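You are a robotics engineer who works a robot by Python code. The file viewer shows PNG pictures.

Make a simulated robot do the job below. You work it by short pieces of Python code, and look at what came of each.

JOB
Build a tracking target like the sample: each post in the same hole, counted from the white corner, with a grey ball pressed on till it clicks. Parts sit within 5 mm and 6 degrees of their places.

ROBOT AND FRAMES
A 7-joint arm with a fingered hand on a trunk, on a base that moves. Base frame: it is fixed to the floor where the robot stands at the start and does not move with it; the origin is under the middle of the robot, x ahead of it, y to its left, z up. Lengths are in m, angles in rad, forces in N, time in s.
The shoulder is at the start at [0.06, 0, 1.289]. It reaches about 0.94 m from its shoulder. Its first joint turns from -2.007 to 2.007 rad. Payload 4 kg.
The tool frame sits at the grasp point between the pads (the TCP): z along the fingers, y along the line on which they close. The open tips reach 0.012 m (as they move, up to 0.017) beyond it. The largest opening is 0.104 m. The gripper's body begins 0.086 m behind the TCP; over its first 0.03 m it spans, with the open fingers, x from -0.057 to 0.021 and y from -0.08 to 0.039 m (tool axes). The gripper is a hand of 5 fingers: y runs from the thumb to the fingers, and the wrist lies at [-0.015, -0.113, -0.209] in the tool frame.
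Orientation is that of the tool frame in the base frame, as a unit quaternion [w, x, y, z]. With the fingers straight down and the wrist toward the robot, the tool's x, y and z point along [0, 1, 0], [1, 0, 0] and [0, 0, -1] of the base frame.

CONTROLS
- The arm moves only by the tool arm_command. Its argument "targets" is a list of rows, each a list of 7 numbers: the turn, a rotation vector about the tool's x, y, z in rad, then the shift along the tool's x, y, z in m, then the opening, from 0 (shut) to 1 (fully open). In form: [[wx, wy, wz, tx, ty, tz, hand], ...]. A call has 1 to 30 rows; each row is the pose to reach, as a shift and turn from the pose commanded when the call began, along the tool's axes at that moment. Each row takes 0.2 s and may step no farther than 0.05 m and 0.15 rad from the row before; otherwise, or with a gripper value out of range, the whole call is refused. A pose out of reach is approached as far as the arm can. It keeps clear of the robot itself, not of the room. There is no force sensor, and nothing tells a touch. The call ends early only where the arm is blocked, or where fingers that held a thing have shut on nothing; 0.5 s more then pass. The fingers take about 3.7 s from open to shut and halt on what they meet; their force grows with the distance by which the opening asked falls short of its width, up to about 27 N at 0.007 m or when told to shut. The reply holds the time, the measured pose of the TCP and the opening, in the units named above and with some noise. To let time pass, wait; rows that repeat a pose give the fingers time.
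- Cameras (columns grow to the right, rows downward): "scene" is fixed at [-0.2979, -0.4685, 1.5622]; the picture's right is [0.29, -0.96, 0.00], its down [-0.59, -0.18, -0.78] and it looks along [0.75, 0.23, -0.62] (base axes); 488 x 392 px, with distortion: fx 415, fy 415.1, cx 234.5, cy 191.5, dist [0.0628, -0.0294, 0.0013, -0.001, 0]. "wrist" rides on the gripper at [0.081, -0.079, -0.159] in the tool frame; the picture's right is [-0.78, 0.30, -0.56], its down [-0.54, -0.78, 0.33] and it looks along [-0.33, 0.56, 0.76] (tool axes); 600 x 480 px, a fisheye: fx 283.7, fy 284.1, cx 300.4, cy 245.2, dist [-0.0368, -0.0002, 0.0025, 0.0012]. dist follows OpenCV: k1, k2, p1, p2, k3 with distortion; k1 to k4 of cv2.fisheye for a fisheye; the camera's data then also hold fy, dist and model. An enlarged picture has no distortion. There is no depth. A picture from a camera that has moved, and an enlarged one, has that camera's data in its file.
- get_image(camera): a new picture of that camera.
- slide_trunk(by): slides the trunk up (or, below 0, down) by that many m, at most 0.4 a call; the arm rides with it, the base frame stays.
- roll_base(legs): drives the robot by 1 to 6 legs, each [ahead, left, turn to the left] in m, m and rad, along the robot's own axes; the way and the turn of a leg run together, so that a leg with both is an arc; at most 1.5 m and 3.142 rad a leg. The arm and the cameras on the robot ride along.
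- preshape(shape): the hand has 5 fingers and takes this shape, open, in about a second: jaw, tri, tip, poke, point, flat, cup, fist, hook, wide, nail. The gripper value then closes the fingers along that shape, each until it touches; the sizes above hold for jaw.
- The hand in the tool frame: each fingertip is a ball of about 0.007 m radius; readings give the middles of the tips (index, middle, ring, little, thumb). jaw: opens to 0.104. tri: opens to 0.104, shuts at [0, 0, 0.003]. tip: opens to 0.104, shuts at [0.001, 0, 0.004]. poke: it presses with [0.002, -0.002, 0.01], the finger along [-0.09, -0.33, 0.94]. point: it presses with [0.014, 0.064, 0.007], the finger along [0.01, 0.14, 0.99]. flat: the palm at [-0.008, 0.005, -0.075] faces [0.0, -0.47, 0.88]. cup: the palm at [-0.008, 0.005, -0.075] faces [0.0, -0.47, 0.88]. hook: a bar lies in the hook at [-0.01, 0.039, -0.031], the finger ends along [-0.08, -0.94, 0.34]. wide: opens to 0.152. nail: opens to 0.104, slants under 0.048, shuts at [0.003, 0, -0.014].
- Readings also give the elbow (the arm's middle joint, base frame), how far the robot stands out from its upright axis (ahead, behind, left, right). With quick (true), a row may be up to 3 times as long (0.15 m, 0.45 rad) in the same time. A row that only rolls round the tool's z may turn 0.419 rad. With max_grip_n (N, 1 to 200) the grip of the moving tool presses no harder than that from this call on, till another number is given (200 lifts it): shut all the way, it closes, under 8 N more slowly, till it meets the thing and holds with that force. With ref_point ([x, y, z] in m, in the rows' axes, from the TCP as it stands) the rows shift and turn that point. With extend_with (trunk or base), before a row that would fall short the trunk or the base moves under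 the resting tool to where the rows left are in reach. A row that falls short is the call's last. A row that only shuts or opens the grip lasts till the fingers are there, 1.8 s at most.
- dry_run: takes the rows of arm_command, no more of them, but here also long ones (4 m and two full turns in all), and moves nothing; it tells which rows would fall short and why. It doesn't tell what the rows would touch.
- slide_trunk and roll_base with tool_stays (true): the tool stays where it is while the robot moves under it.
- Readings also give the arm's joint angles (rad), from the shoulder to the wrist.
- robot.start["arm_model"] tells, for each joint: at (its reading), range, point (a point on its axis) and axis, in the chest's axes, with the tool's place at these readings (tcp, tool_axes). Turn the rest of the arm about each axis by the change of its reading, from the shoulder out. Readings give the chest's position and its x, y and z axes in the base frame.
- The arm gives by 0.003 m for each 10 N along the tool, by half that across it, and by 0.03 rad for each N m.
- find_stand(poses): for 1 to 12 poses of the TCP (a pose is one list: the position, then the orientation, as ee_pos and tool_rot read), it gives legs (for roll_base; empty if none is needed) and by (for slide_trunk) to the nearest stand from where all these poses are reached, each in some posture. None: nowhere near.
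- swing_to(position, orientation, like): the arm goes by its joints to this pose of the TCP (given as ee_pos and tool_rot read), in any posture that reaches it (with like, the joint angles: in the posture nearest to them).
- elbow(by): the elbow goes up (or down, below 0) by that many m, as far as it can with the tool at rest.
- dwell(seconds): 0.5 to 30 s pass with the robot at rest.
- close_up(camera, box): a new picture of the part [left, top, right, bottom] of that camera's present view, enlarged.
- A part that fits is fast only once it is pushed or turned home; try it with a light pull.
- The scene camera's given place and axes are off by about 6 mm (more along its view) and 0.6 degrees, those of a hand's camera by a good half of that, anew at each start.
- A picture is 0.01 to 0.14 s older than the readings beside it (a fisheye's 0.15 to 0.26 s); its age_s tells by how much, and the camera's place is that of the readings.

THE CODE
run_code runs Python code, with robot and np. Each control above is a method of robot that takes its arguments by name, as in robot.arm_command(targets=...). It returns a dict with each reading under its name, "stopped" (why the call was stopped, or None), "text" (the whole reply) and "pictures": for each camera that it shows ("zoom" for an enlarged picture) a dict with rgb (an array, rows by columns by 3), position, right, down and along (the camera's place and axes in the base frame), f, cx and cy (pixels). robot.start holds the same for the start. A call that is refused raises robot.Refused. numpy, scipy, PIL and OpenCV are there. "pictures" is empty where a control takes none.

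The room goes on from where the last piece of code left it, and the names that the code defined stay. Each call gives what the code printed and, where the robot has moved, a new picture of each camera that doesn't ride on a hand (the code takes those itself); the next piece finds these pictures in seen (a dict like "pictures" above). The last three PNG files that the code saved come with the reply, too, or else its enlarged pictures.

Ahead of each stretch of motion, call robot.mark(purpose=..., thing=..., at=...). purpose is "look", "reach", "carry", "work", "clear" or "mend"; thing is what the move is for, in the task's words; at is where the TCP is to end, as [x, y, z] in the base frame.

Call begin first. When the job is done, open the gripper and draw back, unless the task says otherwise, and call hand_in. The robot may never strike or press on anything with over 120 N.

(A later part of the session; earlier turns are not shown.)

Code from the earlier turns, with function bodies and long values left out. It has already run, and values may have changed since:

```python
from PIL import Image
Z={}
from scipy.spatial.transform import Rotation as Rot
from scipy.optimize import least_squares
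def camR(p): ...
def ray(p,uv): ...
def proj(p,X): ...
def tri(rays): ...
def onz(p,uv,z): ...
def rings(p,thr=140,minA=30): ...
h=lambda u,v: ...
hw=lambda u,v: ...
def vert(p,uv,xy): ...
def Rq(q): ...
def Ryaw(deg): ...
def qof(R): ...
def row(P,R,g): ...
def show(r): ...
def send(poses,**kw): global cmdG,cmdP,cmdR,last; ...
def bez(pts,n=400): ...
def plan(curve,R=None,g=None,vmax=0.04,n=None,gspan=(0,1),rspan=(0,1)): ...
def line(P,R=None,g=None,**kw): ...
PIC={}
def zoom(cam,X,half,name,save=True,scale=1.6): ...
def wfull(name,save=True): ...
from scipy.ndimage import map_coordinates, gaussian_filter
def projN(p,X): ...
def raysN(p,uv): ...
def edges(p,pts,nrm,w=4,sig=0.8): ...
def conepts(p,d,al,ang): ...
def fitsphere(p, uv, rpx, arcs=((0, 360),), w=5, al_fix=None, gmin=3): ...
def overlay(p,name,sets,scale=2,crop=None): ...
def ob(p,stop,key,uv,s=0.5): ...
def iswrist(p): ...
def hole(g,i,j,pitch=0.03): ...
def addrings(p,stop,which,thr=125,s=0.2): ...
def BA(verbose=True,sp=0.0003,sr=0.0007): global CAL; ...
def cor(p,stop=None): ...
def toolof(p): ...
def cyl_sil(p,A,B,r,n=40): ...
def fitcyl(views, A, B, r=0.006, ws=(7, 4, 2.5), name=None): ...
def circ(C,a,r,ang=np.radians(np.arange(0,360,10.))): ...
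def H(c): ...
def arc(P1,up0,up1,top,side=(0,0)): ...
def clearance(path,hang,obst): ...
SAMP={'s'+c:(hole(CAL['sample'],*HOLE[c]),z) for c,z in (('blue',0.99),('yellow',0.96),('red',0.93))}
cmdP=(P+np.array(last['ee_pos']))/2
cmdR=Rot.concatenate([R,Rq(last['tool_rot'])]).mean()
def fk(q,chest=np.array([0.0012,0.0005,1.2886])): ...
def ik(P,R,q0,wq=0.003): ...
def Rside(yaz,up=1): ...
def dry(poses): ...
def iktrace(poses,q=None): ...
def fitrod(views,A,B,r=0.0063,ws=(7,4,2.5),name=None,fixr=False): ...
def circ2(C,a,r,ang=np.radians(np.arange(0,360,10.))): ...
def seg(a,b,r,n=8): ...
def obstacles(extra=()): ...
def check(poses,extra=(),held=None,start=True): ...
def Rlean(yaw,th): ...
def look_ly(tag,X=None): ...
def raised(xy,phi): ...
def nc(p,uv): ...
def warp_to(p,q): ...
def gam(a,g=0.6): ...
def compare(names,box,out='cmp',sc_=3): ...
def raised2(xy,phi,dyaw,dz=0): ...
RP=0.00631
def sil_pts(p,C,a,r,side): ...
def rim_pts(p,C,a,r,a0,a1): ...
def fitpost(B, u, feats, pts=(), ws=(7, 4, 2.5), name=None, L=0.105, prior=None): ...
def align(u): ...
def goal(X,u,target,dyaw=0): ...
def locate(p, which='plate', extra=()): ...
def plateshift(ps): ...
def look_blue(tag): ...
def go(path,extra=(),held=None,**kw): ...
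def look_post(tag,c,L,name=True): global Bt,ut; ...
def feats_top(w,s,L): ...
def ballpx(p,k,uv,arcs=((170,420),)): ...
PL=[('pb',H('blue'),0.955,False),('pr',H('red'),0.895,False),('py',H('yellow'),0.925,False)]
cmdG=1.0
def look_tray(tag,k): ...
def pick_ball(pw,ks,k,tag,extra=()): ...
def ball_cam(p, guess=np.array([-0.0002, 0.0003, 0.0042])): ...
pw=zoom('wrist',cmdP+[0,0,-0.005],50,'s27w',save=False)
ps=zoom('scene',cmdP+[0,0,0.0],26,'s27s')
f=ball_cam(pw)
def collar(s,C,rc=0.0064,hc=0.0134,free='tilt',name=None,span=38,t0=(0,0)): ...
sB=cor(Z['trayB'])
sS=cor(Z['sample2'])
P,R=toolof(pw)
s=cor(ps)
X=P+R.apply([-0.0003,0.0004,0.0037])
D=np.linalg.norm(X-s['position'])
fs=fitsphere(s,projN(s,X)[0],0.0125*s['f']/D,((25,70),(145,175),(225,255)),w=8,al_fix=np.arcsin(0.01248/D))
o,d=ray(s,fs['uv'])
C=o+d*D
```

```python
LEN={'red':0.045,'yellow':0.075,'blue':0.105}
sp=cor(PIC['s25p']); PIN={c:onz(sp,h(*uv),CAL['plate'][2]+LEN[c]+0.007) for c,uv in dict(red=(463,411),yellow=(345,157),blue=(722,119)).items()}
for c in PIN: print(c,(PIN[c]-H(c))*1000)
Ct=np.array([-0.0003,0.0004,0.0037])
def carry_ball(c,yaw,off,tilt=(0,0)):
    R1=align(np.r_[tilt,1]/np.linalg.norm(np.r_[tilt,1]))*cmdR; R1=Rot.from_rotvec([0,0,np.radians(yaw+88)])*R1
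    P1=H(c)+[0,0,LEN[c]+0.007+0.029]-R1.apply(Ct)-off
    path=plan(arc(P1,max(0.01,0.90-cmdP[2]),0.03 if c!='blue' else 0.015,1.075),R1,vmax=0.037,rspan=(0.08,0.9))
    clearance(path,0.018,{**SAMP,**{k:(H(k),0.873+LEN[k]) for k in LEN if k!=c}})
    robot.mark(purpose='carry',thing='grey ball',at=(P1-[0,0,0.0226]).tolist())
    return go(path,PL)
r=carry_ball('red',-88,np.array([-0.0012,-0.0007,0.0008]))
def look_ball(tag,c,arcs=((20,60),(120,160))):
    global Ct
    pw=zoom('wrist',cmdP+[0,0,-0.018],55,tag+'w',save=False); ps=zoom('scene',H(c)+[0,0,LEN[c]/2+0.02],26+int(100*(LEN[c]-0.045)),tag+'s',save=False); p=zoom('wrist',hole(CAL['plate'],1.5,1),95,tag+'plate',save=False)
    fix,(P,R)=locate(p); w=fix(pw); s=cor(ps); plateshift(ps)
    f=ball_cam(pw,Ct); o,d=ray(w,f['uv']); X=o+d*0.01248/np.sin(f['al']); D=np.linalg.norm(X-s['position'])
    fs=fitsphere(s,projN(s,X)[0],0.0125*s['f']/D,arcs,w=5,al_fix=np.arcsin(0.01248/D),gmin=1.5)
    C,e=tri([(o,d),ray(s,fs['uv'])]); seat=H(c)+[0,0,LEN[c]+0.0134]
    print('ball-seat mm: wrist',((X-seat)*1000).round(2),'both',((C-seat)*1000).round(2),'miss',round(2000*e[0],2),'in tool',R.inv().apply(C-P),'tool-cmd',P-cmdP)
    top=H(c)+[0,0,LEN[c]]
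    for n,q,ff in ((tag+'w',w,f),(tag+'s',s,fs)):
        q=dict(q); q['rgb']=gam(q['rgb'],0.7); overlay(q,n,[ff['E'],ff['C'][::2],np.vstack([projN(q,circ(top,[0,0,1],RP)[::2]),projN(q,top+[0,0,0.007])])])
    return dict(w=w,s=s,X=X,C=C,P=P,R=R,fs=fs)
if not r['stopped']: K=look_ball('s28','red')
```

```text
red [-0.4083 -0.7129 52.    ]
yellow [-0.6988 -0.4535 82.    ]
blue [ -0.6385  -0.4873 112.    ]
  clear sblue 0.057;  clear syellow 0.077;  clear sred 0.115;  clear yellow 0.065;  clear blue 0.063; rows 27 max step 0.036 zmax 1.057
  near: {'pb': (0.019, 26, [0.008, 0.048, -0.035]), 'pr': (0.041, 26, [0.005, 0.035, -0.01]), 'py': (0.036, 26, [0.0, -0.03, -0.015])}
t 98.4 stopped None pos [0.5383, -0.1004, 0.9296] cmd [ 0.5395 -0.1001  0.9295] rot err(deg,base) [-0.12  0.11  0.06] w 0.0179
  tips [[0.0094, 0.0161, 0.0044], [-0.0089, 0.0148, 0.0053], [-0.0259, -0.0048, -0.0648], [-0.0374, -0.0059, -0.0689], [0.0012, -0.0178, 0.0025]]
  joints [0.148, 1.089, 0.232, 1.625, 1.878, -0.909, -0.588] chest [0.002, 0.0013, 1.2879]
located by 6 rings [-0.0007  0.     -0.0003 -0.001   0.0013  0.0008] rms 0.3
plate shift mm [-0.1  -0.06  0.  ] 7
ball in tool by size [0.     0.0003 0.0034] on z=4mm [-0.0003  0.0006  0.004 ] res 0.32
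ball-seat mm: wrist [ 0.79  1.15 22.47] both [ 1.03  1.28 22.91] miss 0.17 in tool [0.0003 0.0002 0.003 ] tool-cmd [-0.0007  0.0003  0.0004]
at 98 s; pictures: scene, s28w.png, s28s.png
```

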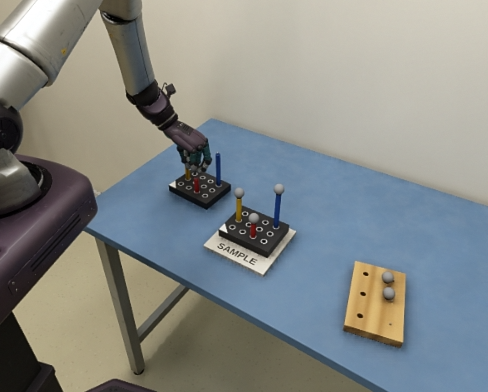

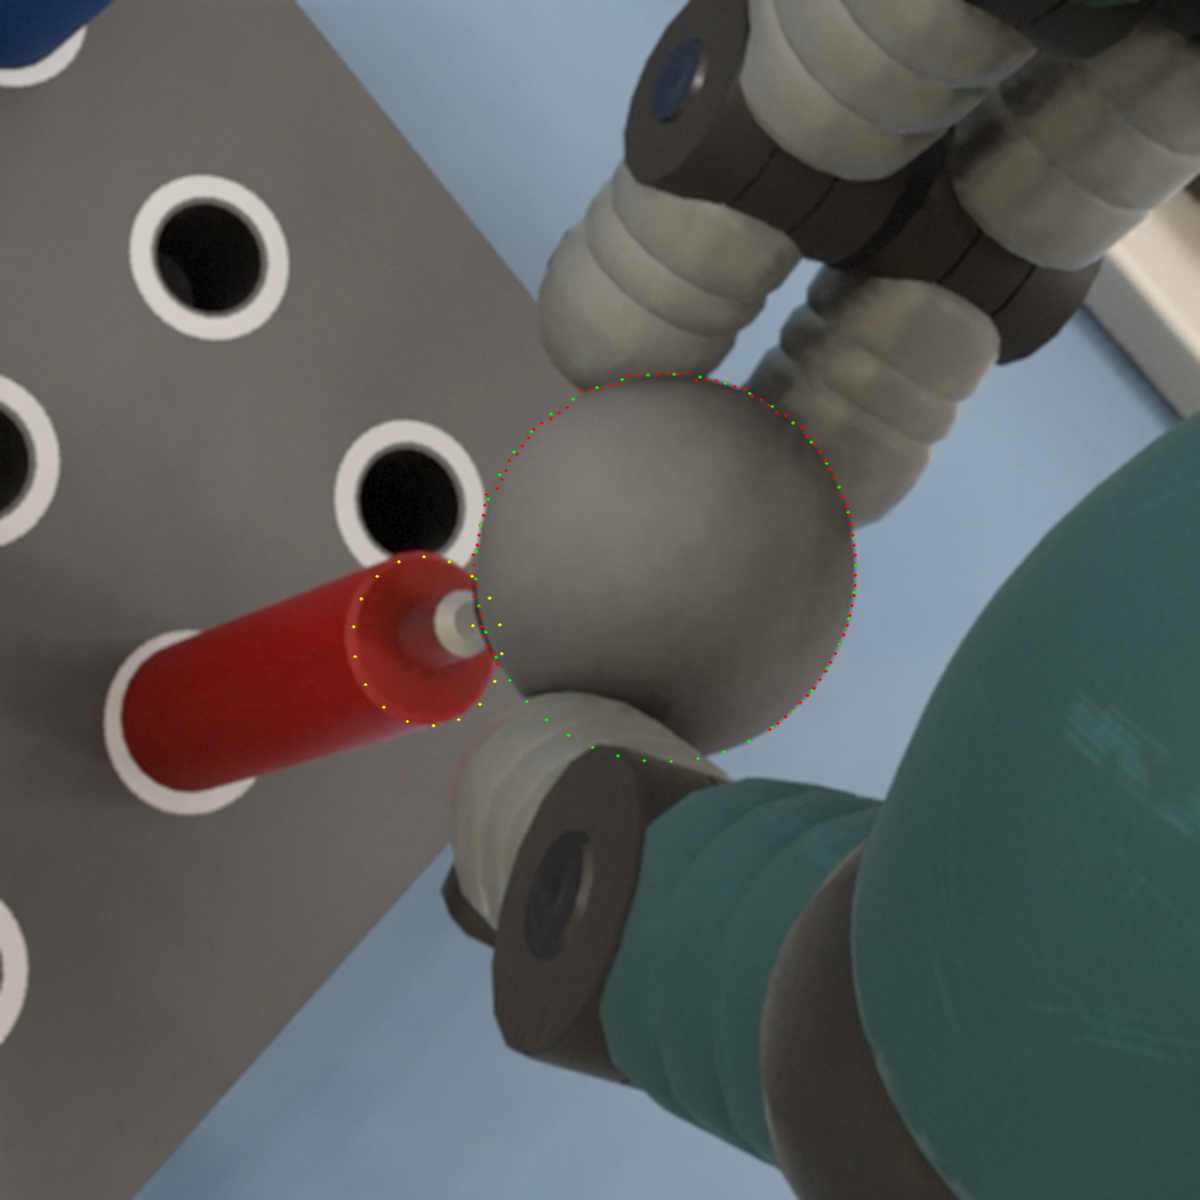

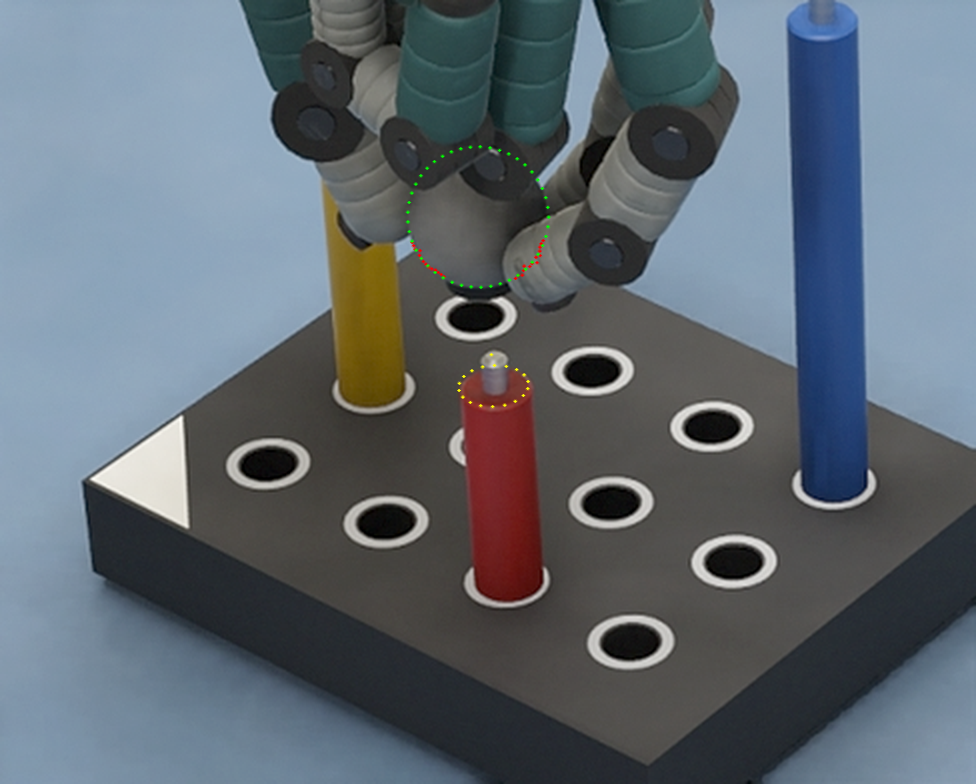

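```python
def pin_of(K,c):
    w,s,L=K['w'],K['s'],LEN[c]
    B,u=fitpost(H(c)+[0,0,L],[0,0,1],[(s,'side',1,0.003,L-0.008),(s,'side',-1,0.003,L-0.008),(w,'side',-1,0.003,L-0.012),(w,'side',1,0.003,L-0.012),(w,'rim',0.0006,RP,-60,60)],[(sp,projN(sp,PIN[c])[0],-0.0067)],ws=(3,2.5,2),L=L,prior=H(c)[2]+L)
    print('pin-hole mm',((B+0.005*u-H(c))*1000).round(2)); return B+0.005*u
pin=pin_of(K,'red'); seat=np.r_[pin[:2],H('red')[2]+0.045+0.0134]
C=(K['X']+K['C'])/2; P1=cmdP+(seat+[0,0,0.008]-C); print(P1-cmdP)
def ease(P1,ts=(0.25,0.62,0.88,0.98,1.0)):
    d=np.array(P1)-cmdP; return [(cmdP+d*np.array([min(1,1.6*t),min(1,1.6*t),t]),cmdR,cmdG) for t in ts]
r=send(ease(P1))
K=look_ball('s29','red',((115,165),)); print('to pin',((K['X']-seat)*1000).round(2),((K['C']-seat)*1000).round(2))
p=zoom('scene',seat,14,'s29z',save=False); q=cor(p); q['rgb']=gam(q['rgb']); overlay(q,'s29z',[projN(q,np.linspace(seat-[0,0,0.03],seat+[0,0,0.01],20)),projN(q,circ(K['X']-[0,0,0.0134],[0,0,1],0.0065))])
```

```text
top [ 0.5384 -0.1015  0.8903] tilt deg [0.41 0.24] shoulder [ 0.5381 -0.1017  0.8453] foot [ 0.538  -0.1017  0.8313] res 0.083 sd mm/deg [0.07 0.07 0.09] [0.44 0.27]
pin-hole mm [ 0.38 -0.23 49.63]
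[-0.0005 -0.0014 -0.0147]
t 99.7 stopped None pos [0.5386, -0.1029, 0.9158] cmd [ 0.539  -0.1016  0.9148] rot err(deg,base) [-0.23  0.11  0.18] w 0.0179
  tips [[0.0094, 0.0161, 0.0044], [-0.0089, 0.0148, 0.0053], [-0.0259, -0.0048, -0.0648], [-0.0374, -0.0059, -0.0689], [0.0012, -0.0178, 0.0025]]
  joints [0.147, 1.124, 0.222, 1.609, 1.859, -0.894, -0.569] chest [0.002, 0.0013, 1.2879]
located by 5 rings [-0.002  -0.0012  0.0001 -0.0008  0.0029  0.0011] rms 0.33
plate shift mm [-0.09 -0.06  0.  ] 6
ball in tool by size [0.0001 0.0003 0.0033] on z=4mm [-0.0002  0.0006  0.004 ] res 0.23
ball-seat mm: wrist [ 0.16 -1.87  8.41] both [ 0.26 -1.8   8.6 ] miss 0.05 in tool [0.0002 0.0002 0.0032] tool-cmd [-0.0009 -0.0013  0.0009]
to pin [-0.23 -1.65  8.41] [-0.12 -1.58  8.6 ]
at 100 s; pictures: scene, s29w.png, s29s.png, s29z.png
```

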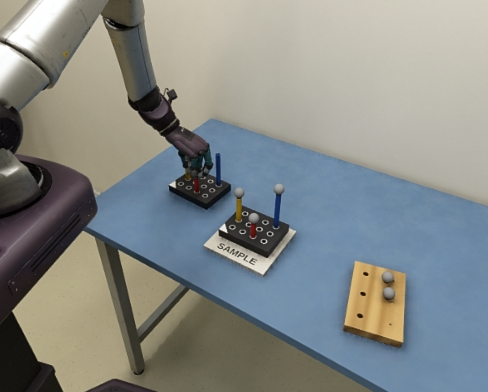

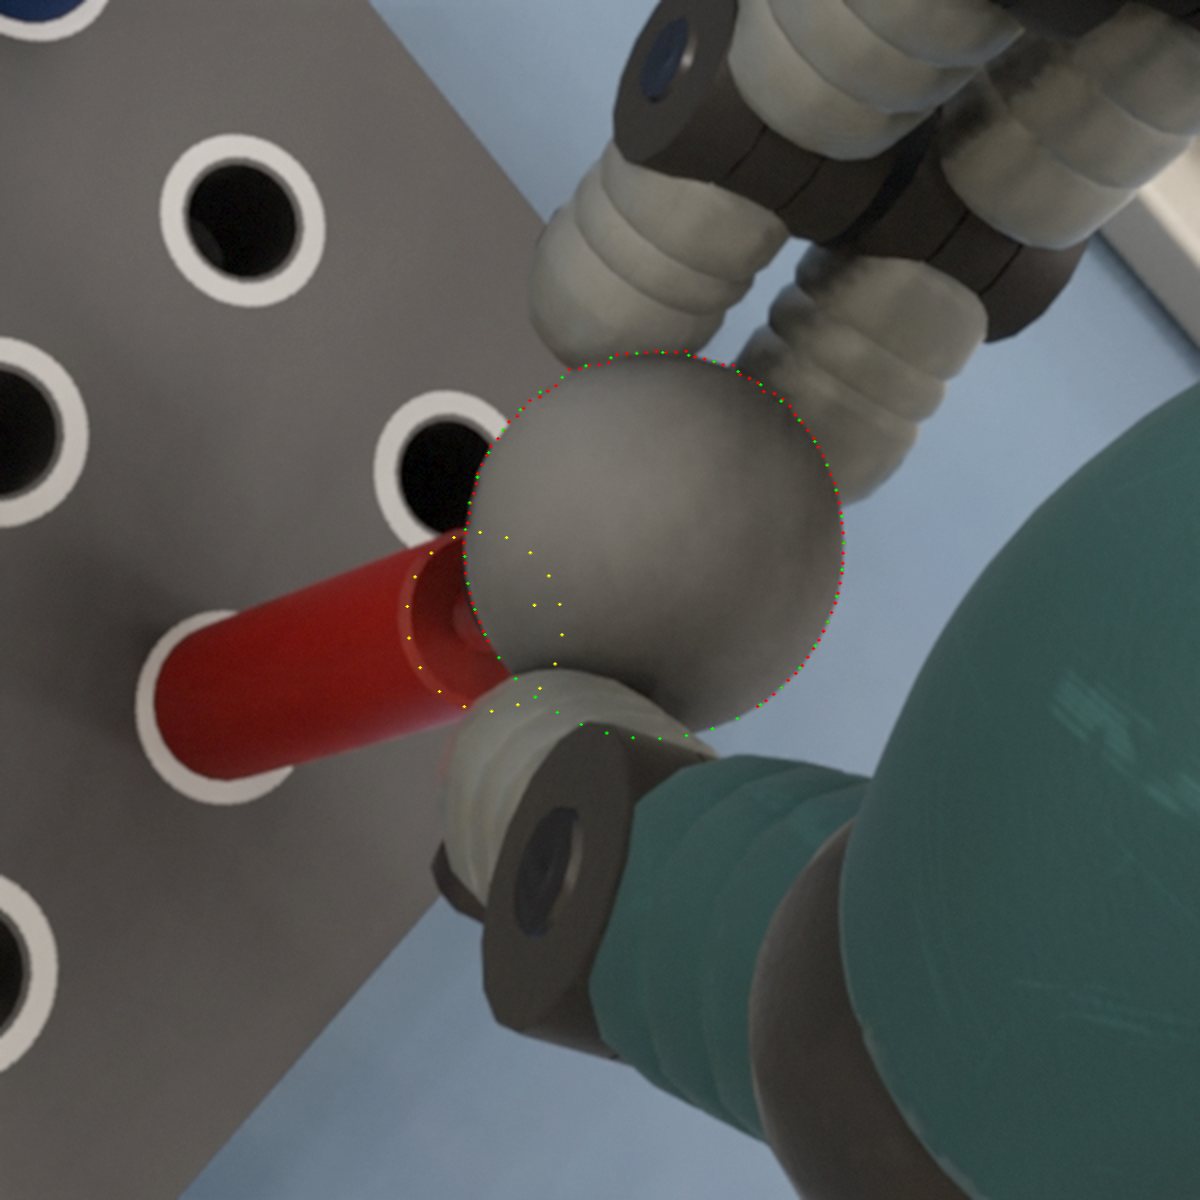

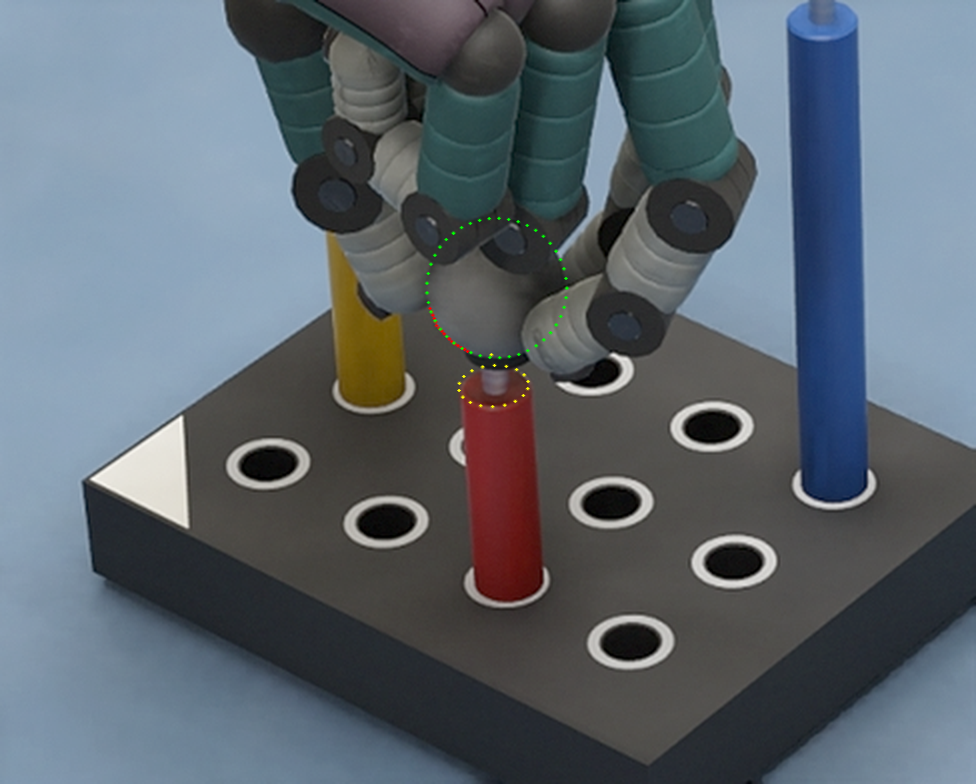

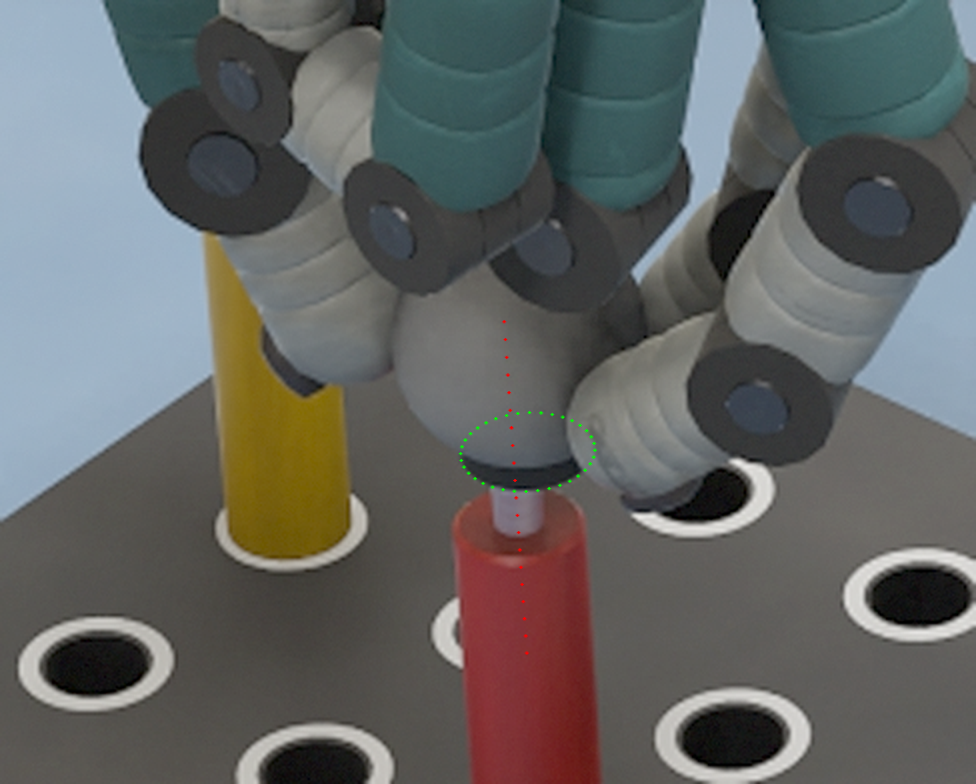

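```python
P0=cmdP.copy(); c=np.array([0.0001,0.0012,0])
robot.mark(purpose='work',thing='grey ball',at=(P0+c-[0,0,0.010]).tolist())
r=send([(P0+c-[0,0,d],cmdR,0) for d in (0.0004,0.0012,0.0024,0.0036,0.0044,0.0046)])
def look2(tag,c,arcs=((115,165),)):
    K=look_ball(tag,c,arcs); print('to pin',((K['X']-seat)*1000).round(2),((K['C']-seat)*1000).round(2))
    p=zoom('scene',seat-[0,0,0.012],14,tag+'z',save=False); q=cor(p); q['rgb']=gam(q['rgb']); overlay(q,tag+'z',[projN(q,np.linspace(seat-[0,0,0.03],seat+[0,0,0.01],10))])
    return K
K=look2('s30','red')
```

```text
t 101.3 stopped None pos [0.5362, -0.1022, 0.9097] cmd [ 0.5391 -0.1004  0.9102] rot err(deg,base) [0.   0.   0.06] w 0.0179
  tips [[0.0094, 0.0161, 0.0044], [-0.0089, 0.0148, 0.0053], [-0.0259, -0.0048, -0.0648], [-0.0374, -0.0059, -0.0689], [0.0012, -0.0178, 0.0025]]
  joints [0.141, 1.14, 0.218, 1.604, 1.852, -0.89, -0.557] chest [0.0021, 0.0013, 1.2879]
located by 5 rings [ 0.0001 -0.0002  0.0001 -0.0005  0.0004  0.0013] rms 0.28
plate shift mm [-0.09 -0.06  0.  ] 6
ball in tool by size [0.0001 0.0003 0.0034] on z=4mm [-0.0002  0.0006  0.004 ] res 0.17
ball-seat mm: wrist [ 0.03 -0.6   3.02] both [-0.46 -0.8   2.16] miss 0.44 in tool [-0.0004  0.0004  0.0042] tool-cmd [-0.0012 -0.0012  0.0002]
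to pin [-0.35 -0.38  3.02] [-0.85 -0.58  2.16]
at 101 s; pictures: scene, s30w.png, s30s.png, s30z.png
```

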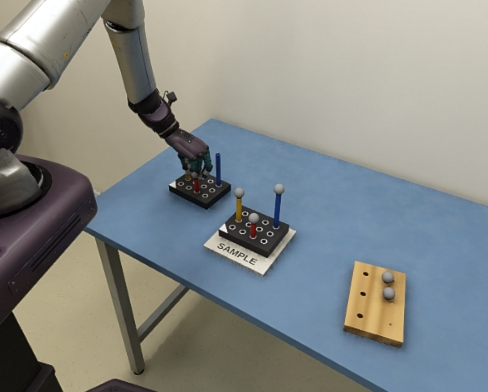

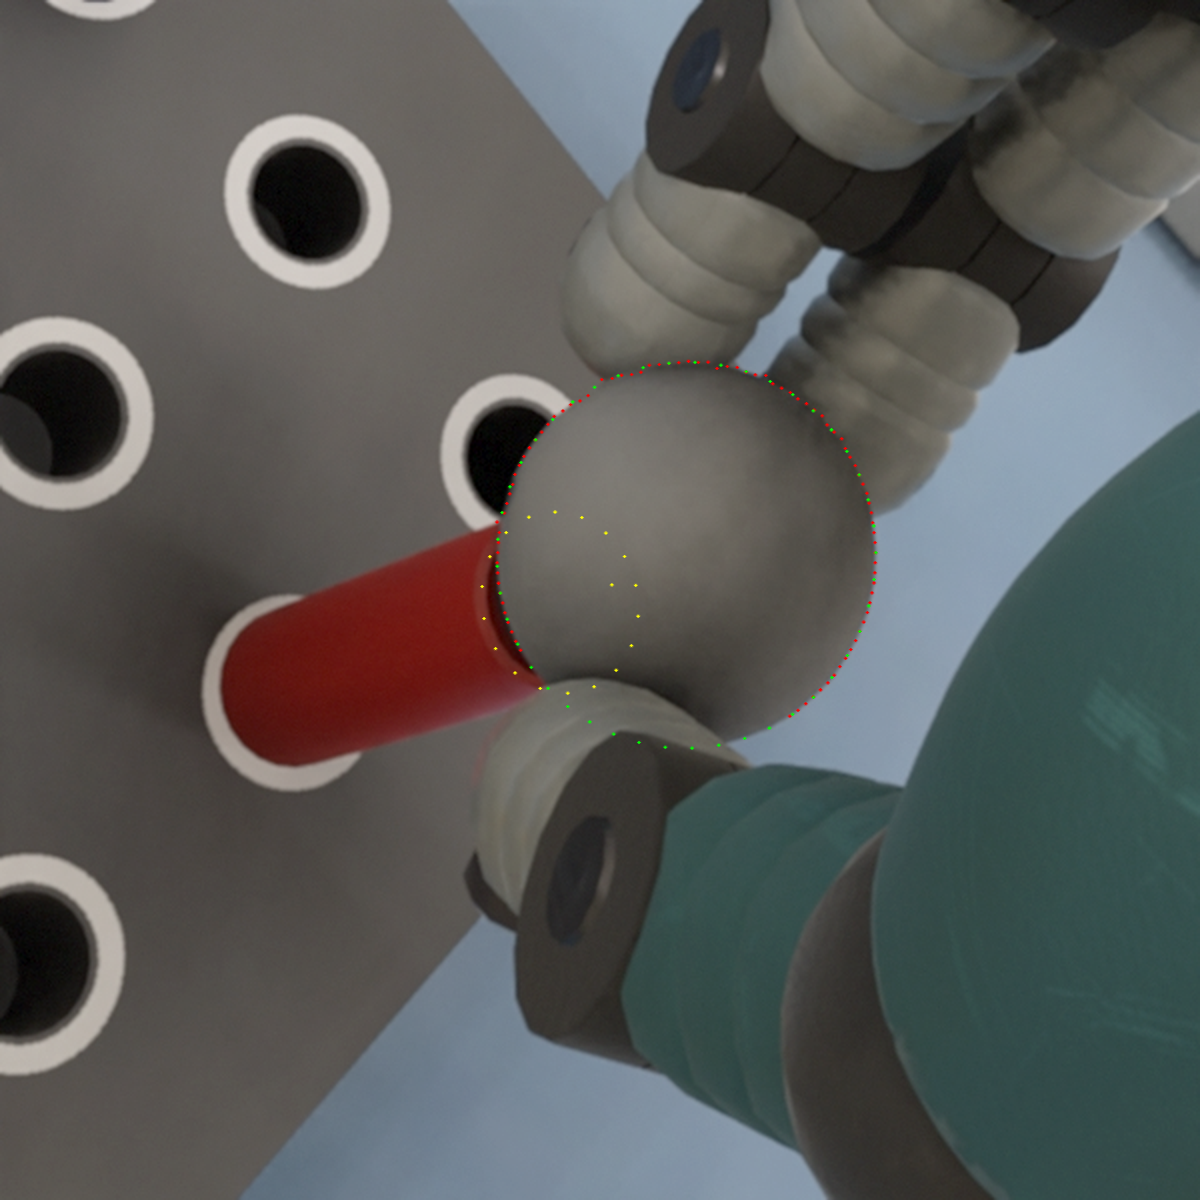

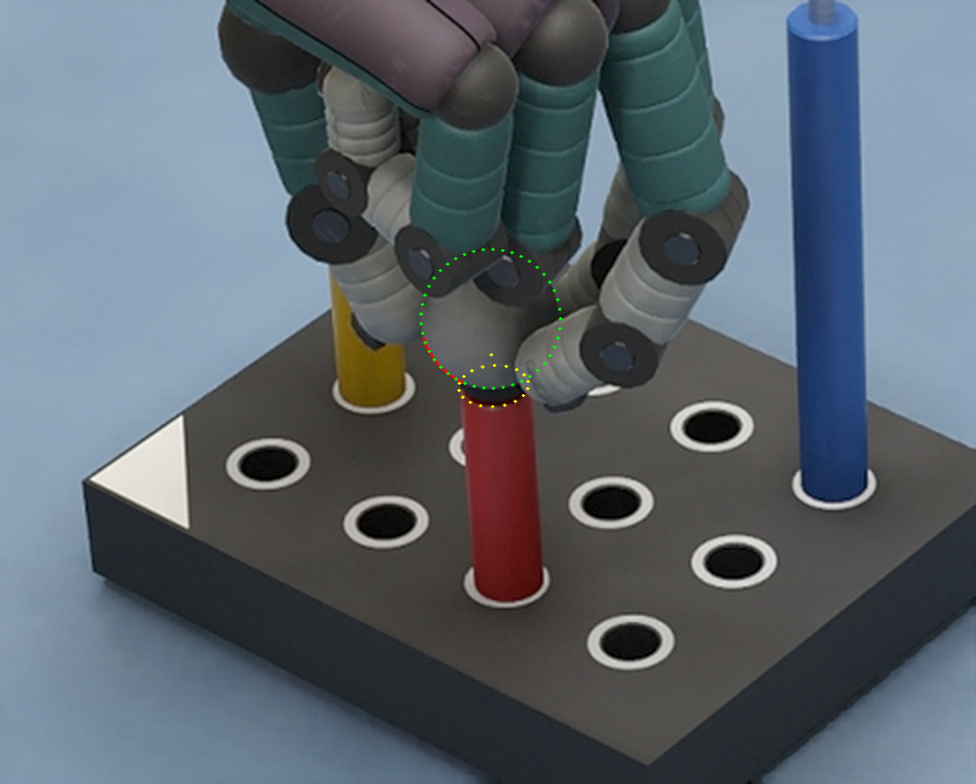

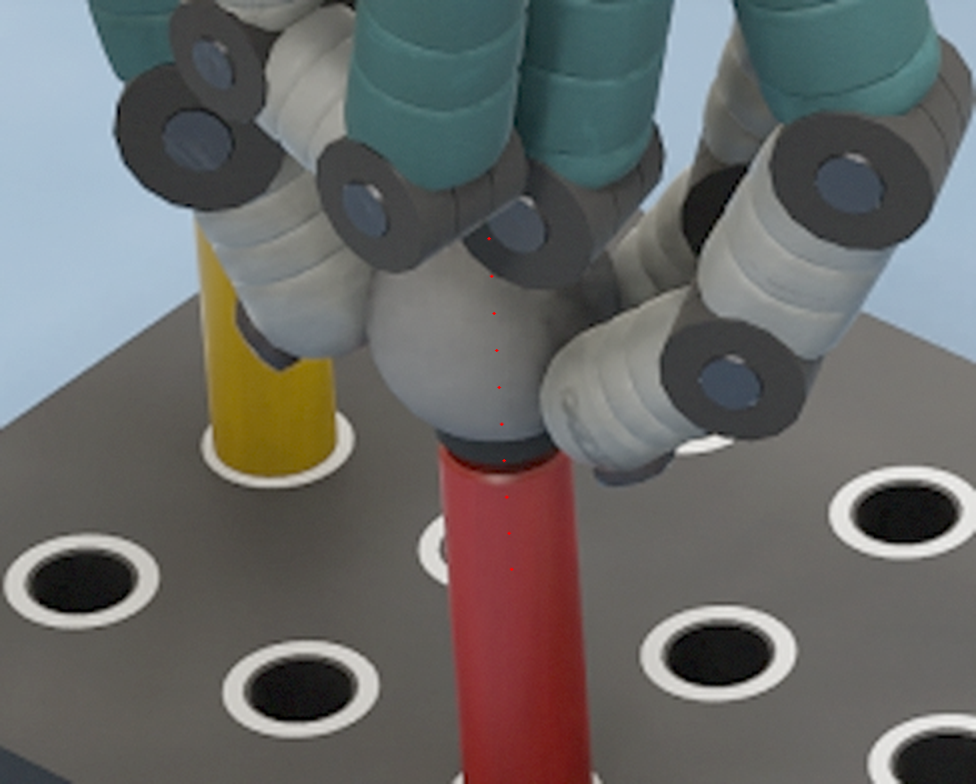

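```python
Pon=cmdP.copy(); c=np.array([0.0003,0.0002,0])
robot.mark(purpose='work',thing='grey ball',at=(Pon+c-[0,0,0.007]).tolist())
r=send([(Pon+c-[0,0,d],cmdR,0) for d in (0.0004,0.0012,0.0024,0.0038,0.0052,0.0064,0.0069,0.007)],max_grip_n=15)
K=look2('s31','red')
```

```text
t 103.0 stopped None pos [0.538, -0.1015, 0.9061] cmd [ 0.5394 -0.1002  0.9032] rot err(deg,base) [-0.11 -0.    0.06] w 0.0157
  tips [[0.0093, 0.0144, 0.0039], [-0.0096, 0.0146, 0.0038], [-0.0246, -0.0041, -0.0654], [-0.0369, -0.0048, -0.0701], [0.001, -0.017, 0.0033]]
  joints [0.14, 1.152, 0.218, 1.592, 1.85, -0.892, -0.557] chest [0.001, 0.0014, 1.2876]
located by 5 rings [-0.0013  0.0002  0.0004 -0.0015  0.0015  0.0007] rms 0.3
plate shift mm [-0.09 -0.07  0.  ] 6
ball in tool by size [-0.0004  0.0005  0.0025] on z=4mm [-0.0011  0.0012  0.004 ] res 0.19
ball-seat mm: wrist [ 0.4  -0.62 -0.33] both [ 0.53 -0.51 -0.08] miss 0.02 in tool [-0.0003  0.0004  0.0022] tool-cmd [-0.0006 -0.0012  0.0029]
to pin [ 0.02 -0.4  -0.33] [ 0.14 -0.29 -0.08]
at 103 s; pictures: scene, s31w.png, s31s.png, s31z.png
```

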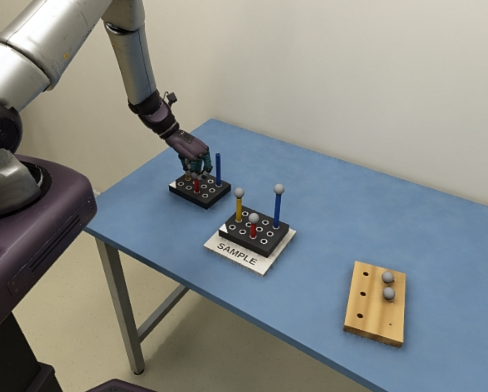

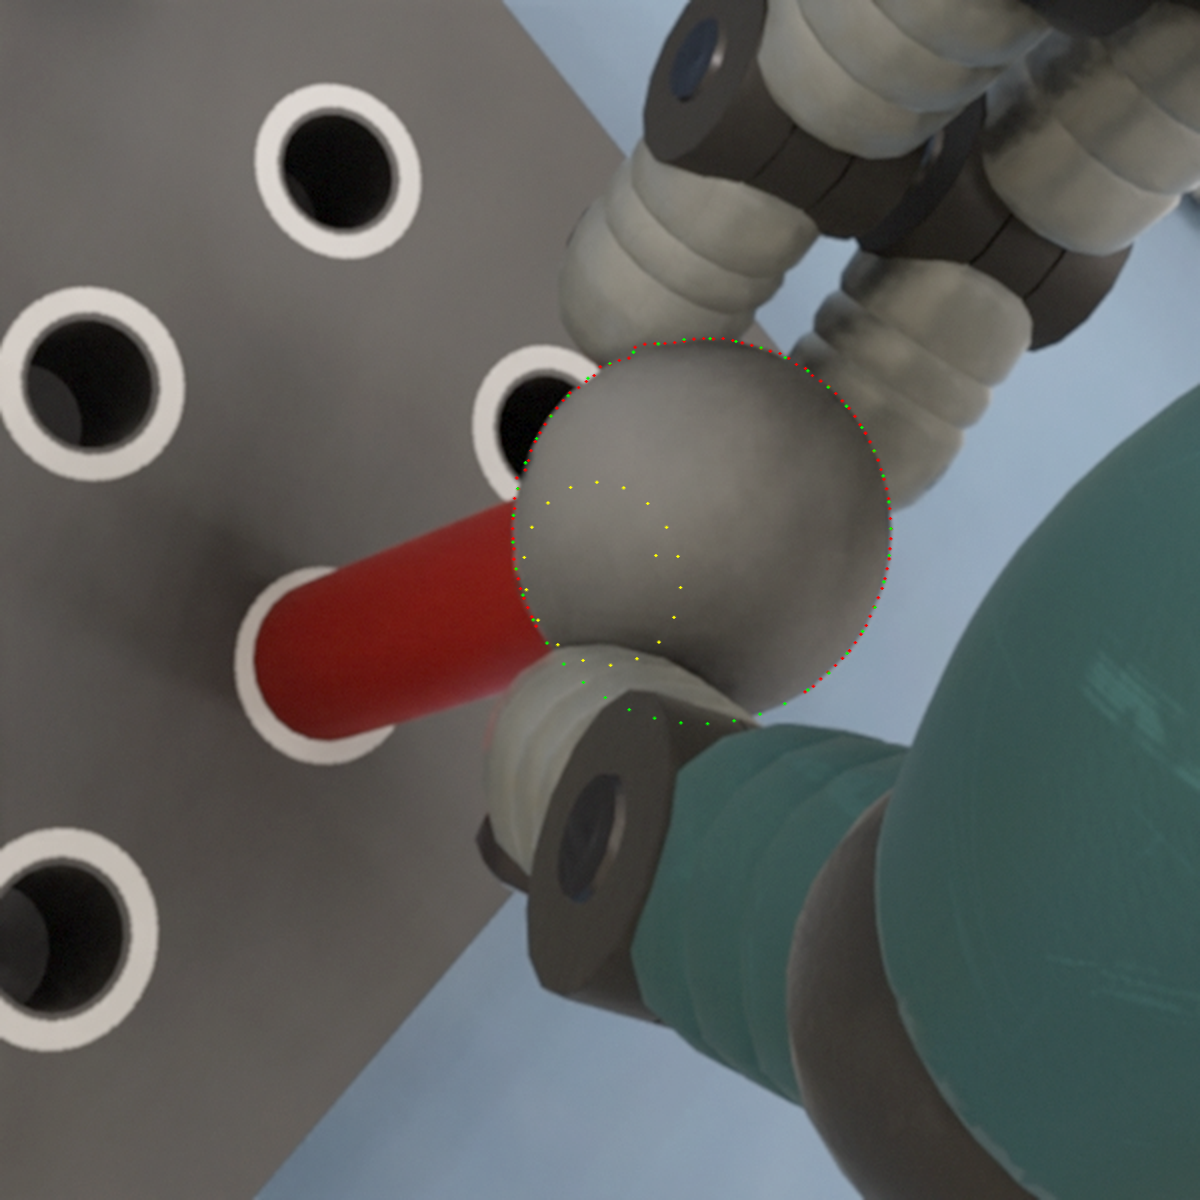

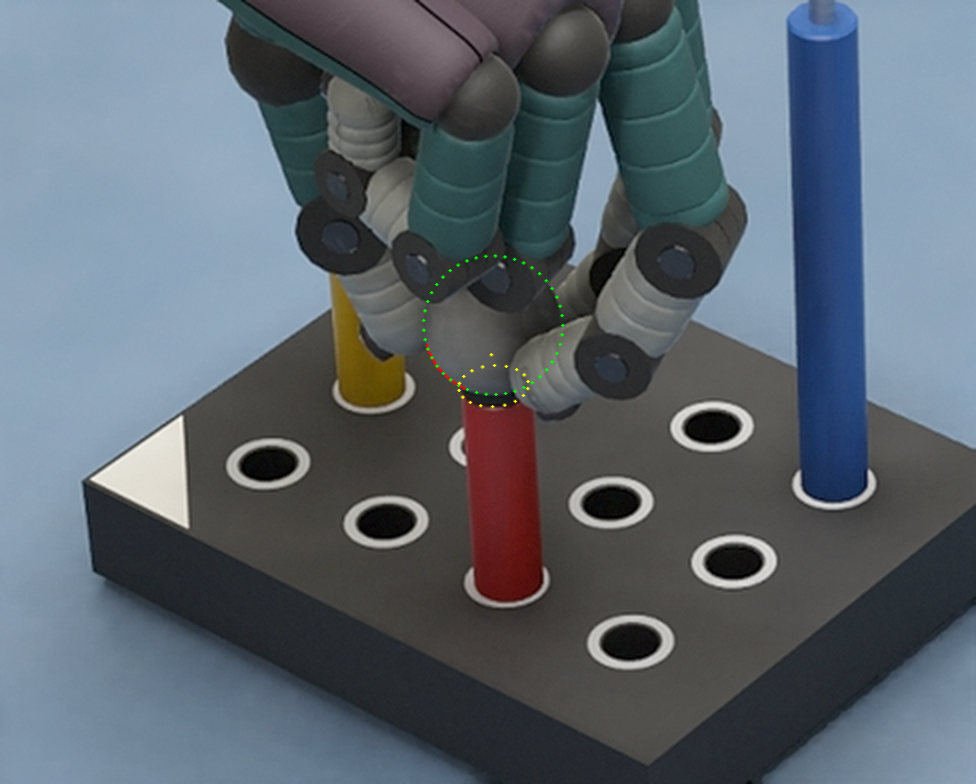

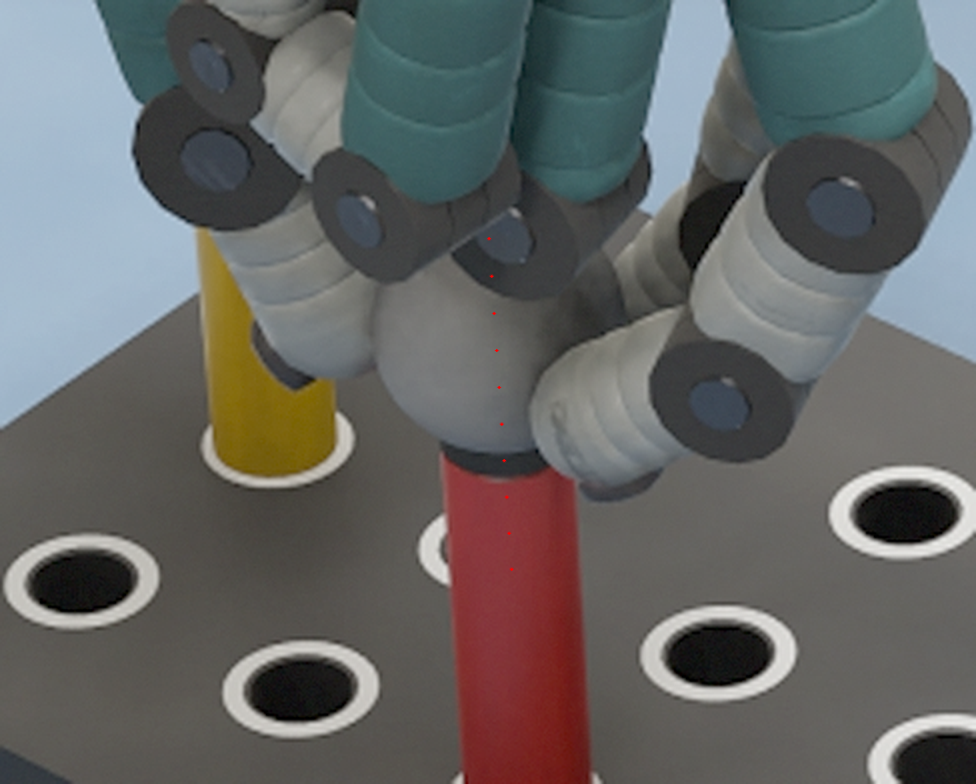

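```python
Ppress=cmdP.copy()
robot.mark(purpose='work',thing='grey ball',at=(Ppress+[0,0,0.006]).tolist())
r=send([(Ppress+[0,0,d],cmdR,0) for d in (0.0015,0.0035,0.005,0.0058,0.006)],max_grip_n=5)
K=look2('s32','red')
```

```text
t 104.4 stopped None pos [0.539, -0.1011, 0.9093] cmd [ 0.5394 -0.1002  0.9092] rot err(deg,base) [0.   0.   0.06] w 0.0156
  tips [[0.009, 0.0158, 0.0046], [-0.0097, 0.0149, 0.0052], [-0.0247, -0.005, -0.0629], [-0.0368, -0.0063, -0.0677], [0.0002, -0.0176, 0.0033]]
  joints [0.143, 1.14, 0.222, 1.6, 1.852, -0.892, -0.56] chest [0.0043, 0.0011, 1.2883]
located by 5 rings [-0.0005 -0.0003 -0.0006 -0.0008  0.0005  0.0007] rms 0.27
plate shift mm [-0.09 -0.06  0.  ] 6
ball in tool by size [-0.0004  0.      0.0035] on z=4mm [-0.0006  0.0003  0.004 ] res 0.23
ball-seat mm: wrist [ 0.03 -0.78  2.38] both [-0.02 -0.79  2.31] miss 0.04 in tool [-0.0004  0.      0.0035] tool-cmd [-0.0009 -0.0018  0.0006]
to pin [-0.36 -0.55  2.38] [-0.4  -0.57  2.31]
at 104 s; pictures: scene, s32w.png, s32s.png, s32z.png
```

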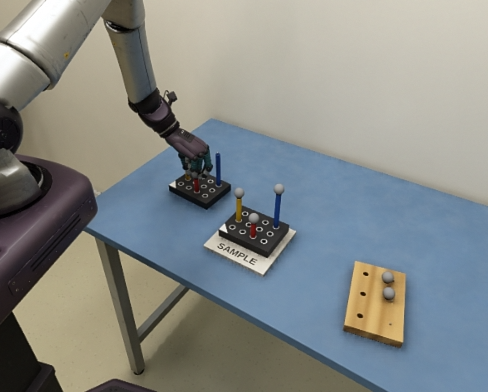

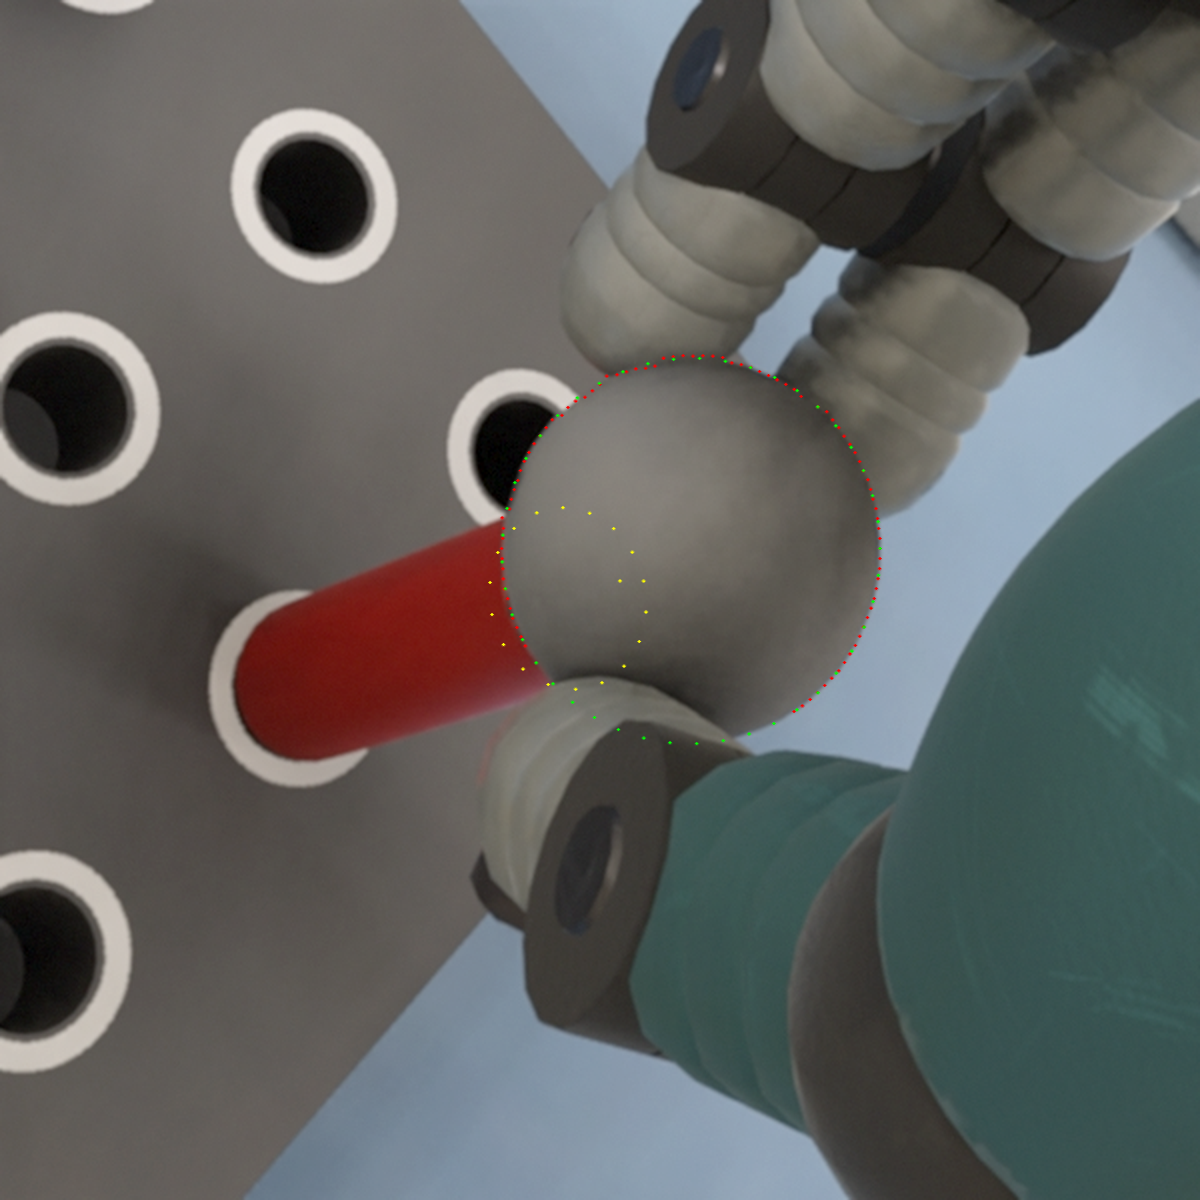

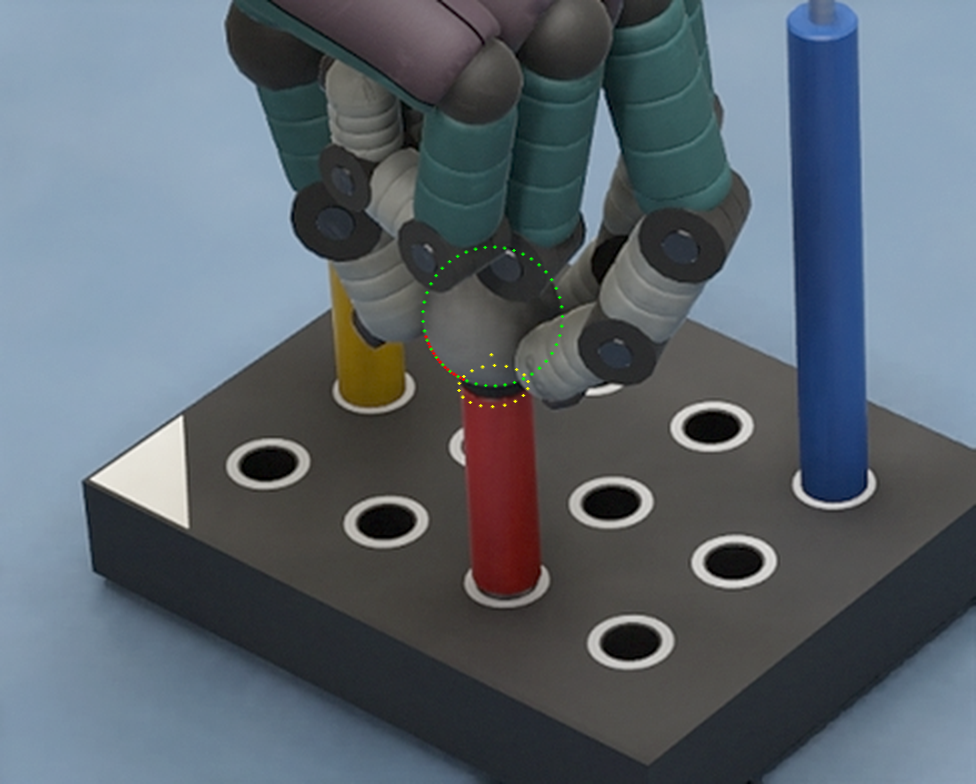

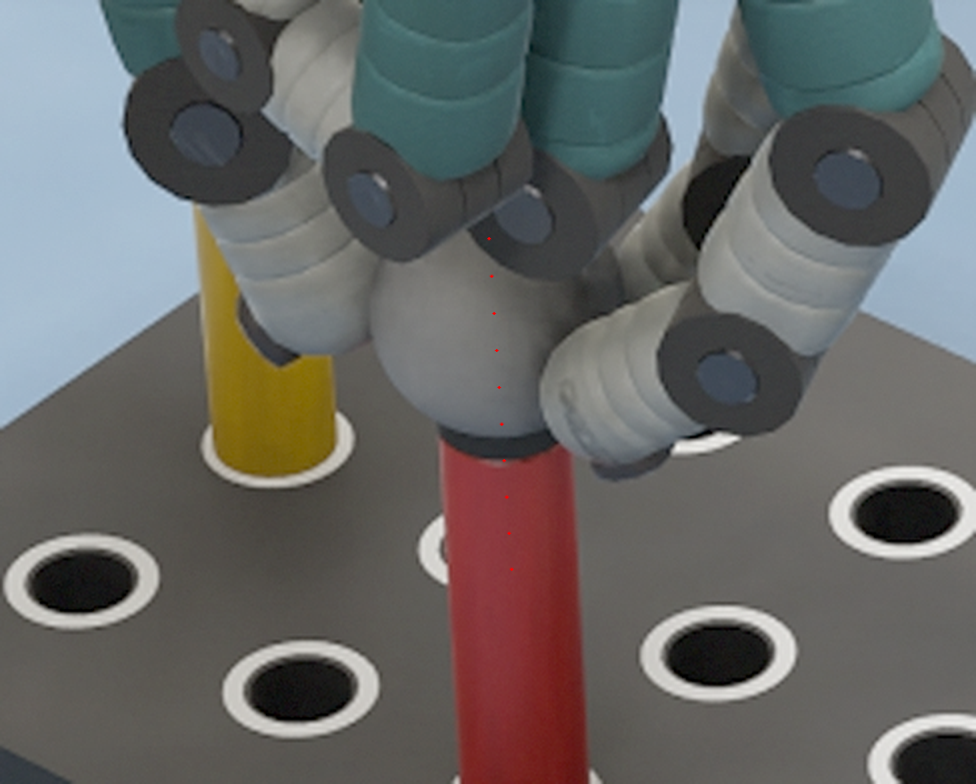

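```python
def profile(s,c,base=None,L=None):
    # colour along the post's front line, by height above the plate
    b=H(c) if base is None else base; v=s['position']-b; v[2]=0; v/=np.linalg.norm(v); z=np.arange(-0.004,LEN[c]+0.01,0.0001)
    uv=projN(s,b+RP*v+z[:,None]*[0,0,1]); I=np.mean([np.stack([map_coordinates(s['rgb'][...,k].astype(float),[uv[:,1],uv[:,0]+dx],order=1) for k in range(3)],-1) for dx in (-3,-1.5,0,1.5,3)],axis=0)
    m={'red':I[:,0]-I[:,1],'yellow':I[:,0]-I[:,2],'blue':I[:,2]-I[:,0]}[c]
    lo=z[np.argmax(m>0.5*np.median(m[(z>0.006)&(z<0.012)]))]; hi=z[len(z)-1-np.argmax(m[::-1]>0.5*np.median(m[(z>LEN[c]-0.008)&(z<LEN[c]-0.003)]))]
    return round(lo*1000,1),round(hi*1000,1),round((hi-lo)*1000,1)
for n in ('s30z','s31z','s32z','s30s','s31s','s32s'): print(n,profile(cor(PIC[n]),'red'))
print('sample',profile(cor(Z['sample2']),'red',hole(CAL['sample'],2,0)),profile(cor(Z['sample2']),'yellow',hole(CAL['sample'],0,1)),profile(cor(Z['sample2']),'blue',hole(CAL['sample'],3,2)))
a=zoom('scene',H('red')+[0,0,0.03],16,'a',save=False); b=zoom('scene',hole(CAL['sample'],2,0)+[0,0,0.03],18,'b',save=False)
Image.fromarray(np.hstack([gam(a['rgb'][:,100:390],0.7),gam(b['rgb'][:,100:390],0.7)])).resize((1160,784),Image.LANCZOS).save('ab.png')
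```

```text
s30z (np.float64(6.8), np.float64(44.8), np.float64(38.0))
s31z (np.float64(6.8), np.float64(44.1), np.float64(37.3))
s32z (np.float64(6.8), np.float64(46.2), np.float64(39.4))
s30s (np.float64(0.1), np.float64(44.8), np.float64(44.7))
s31s (np.float64(0.1), np.float64(44.7), np.float64(44.6))
s32s (np.float64(2.0), np.float64(46.4), np.float64(44.4))
sample (np.float64(0.8), np.float64(44.9), np.float64(44.1)) (np.float64(0.7), np.float64(74.9), np.float64(74.2)) (np.float64(0.8), np.float64(104.1), np.float64(103.3))
at 104 s; pictures: ab.png
```

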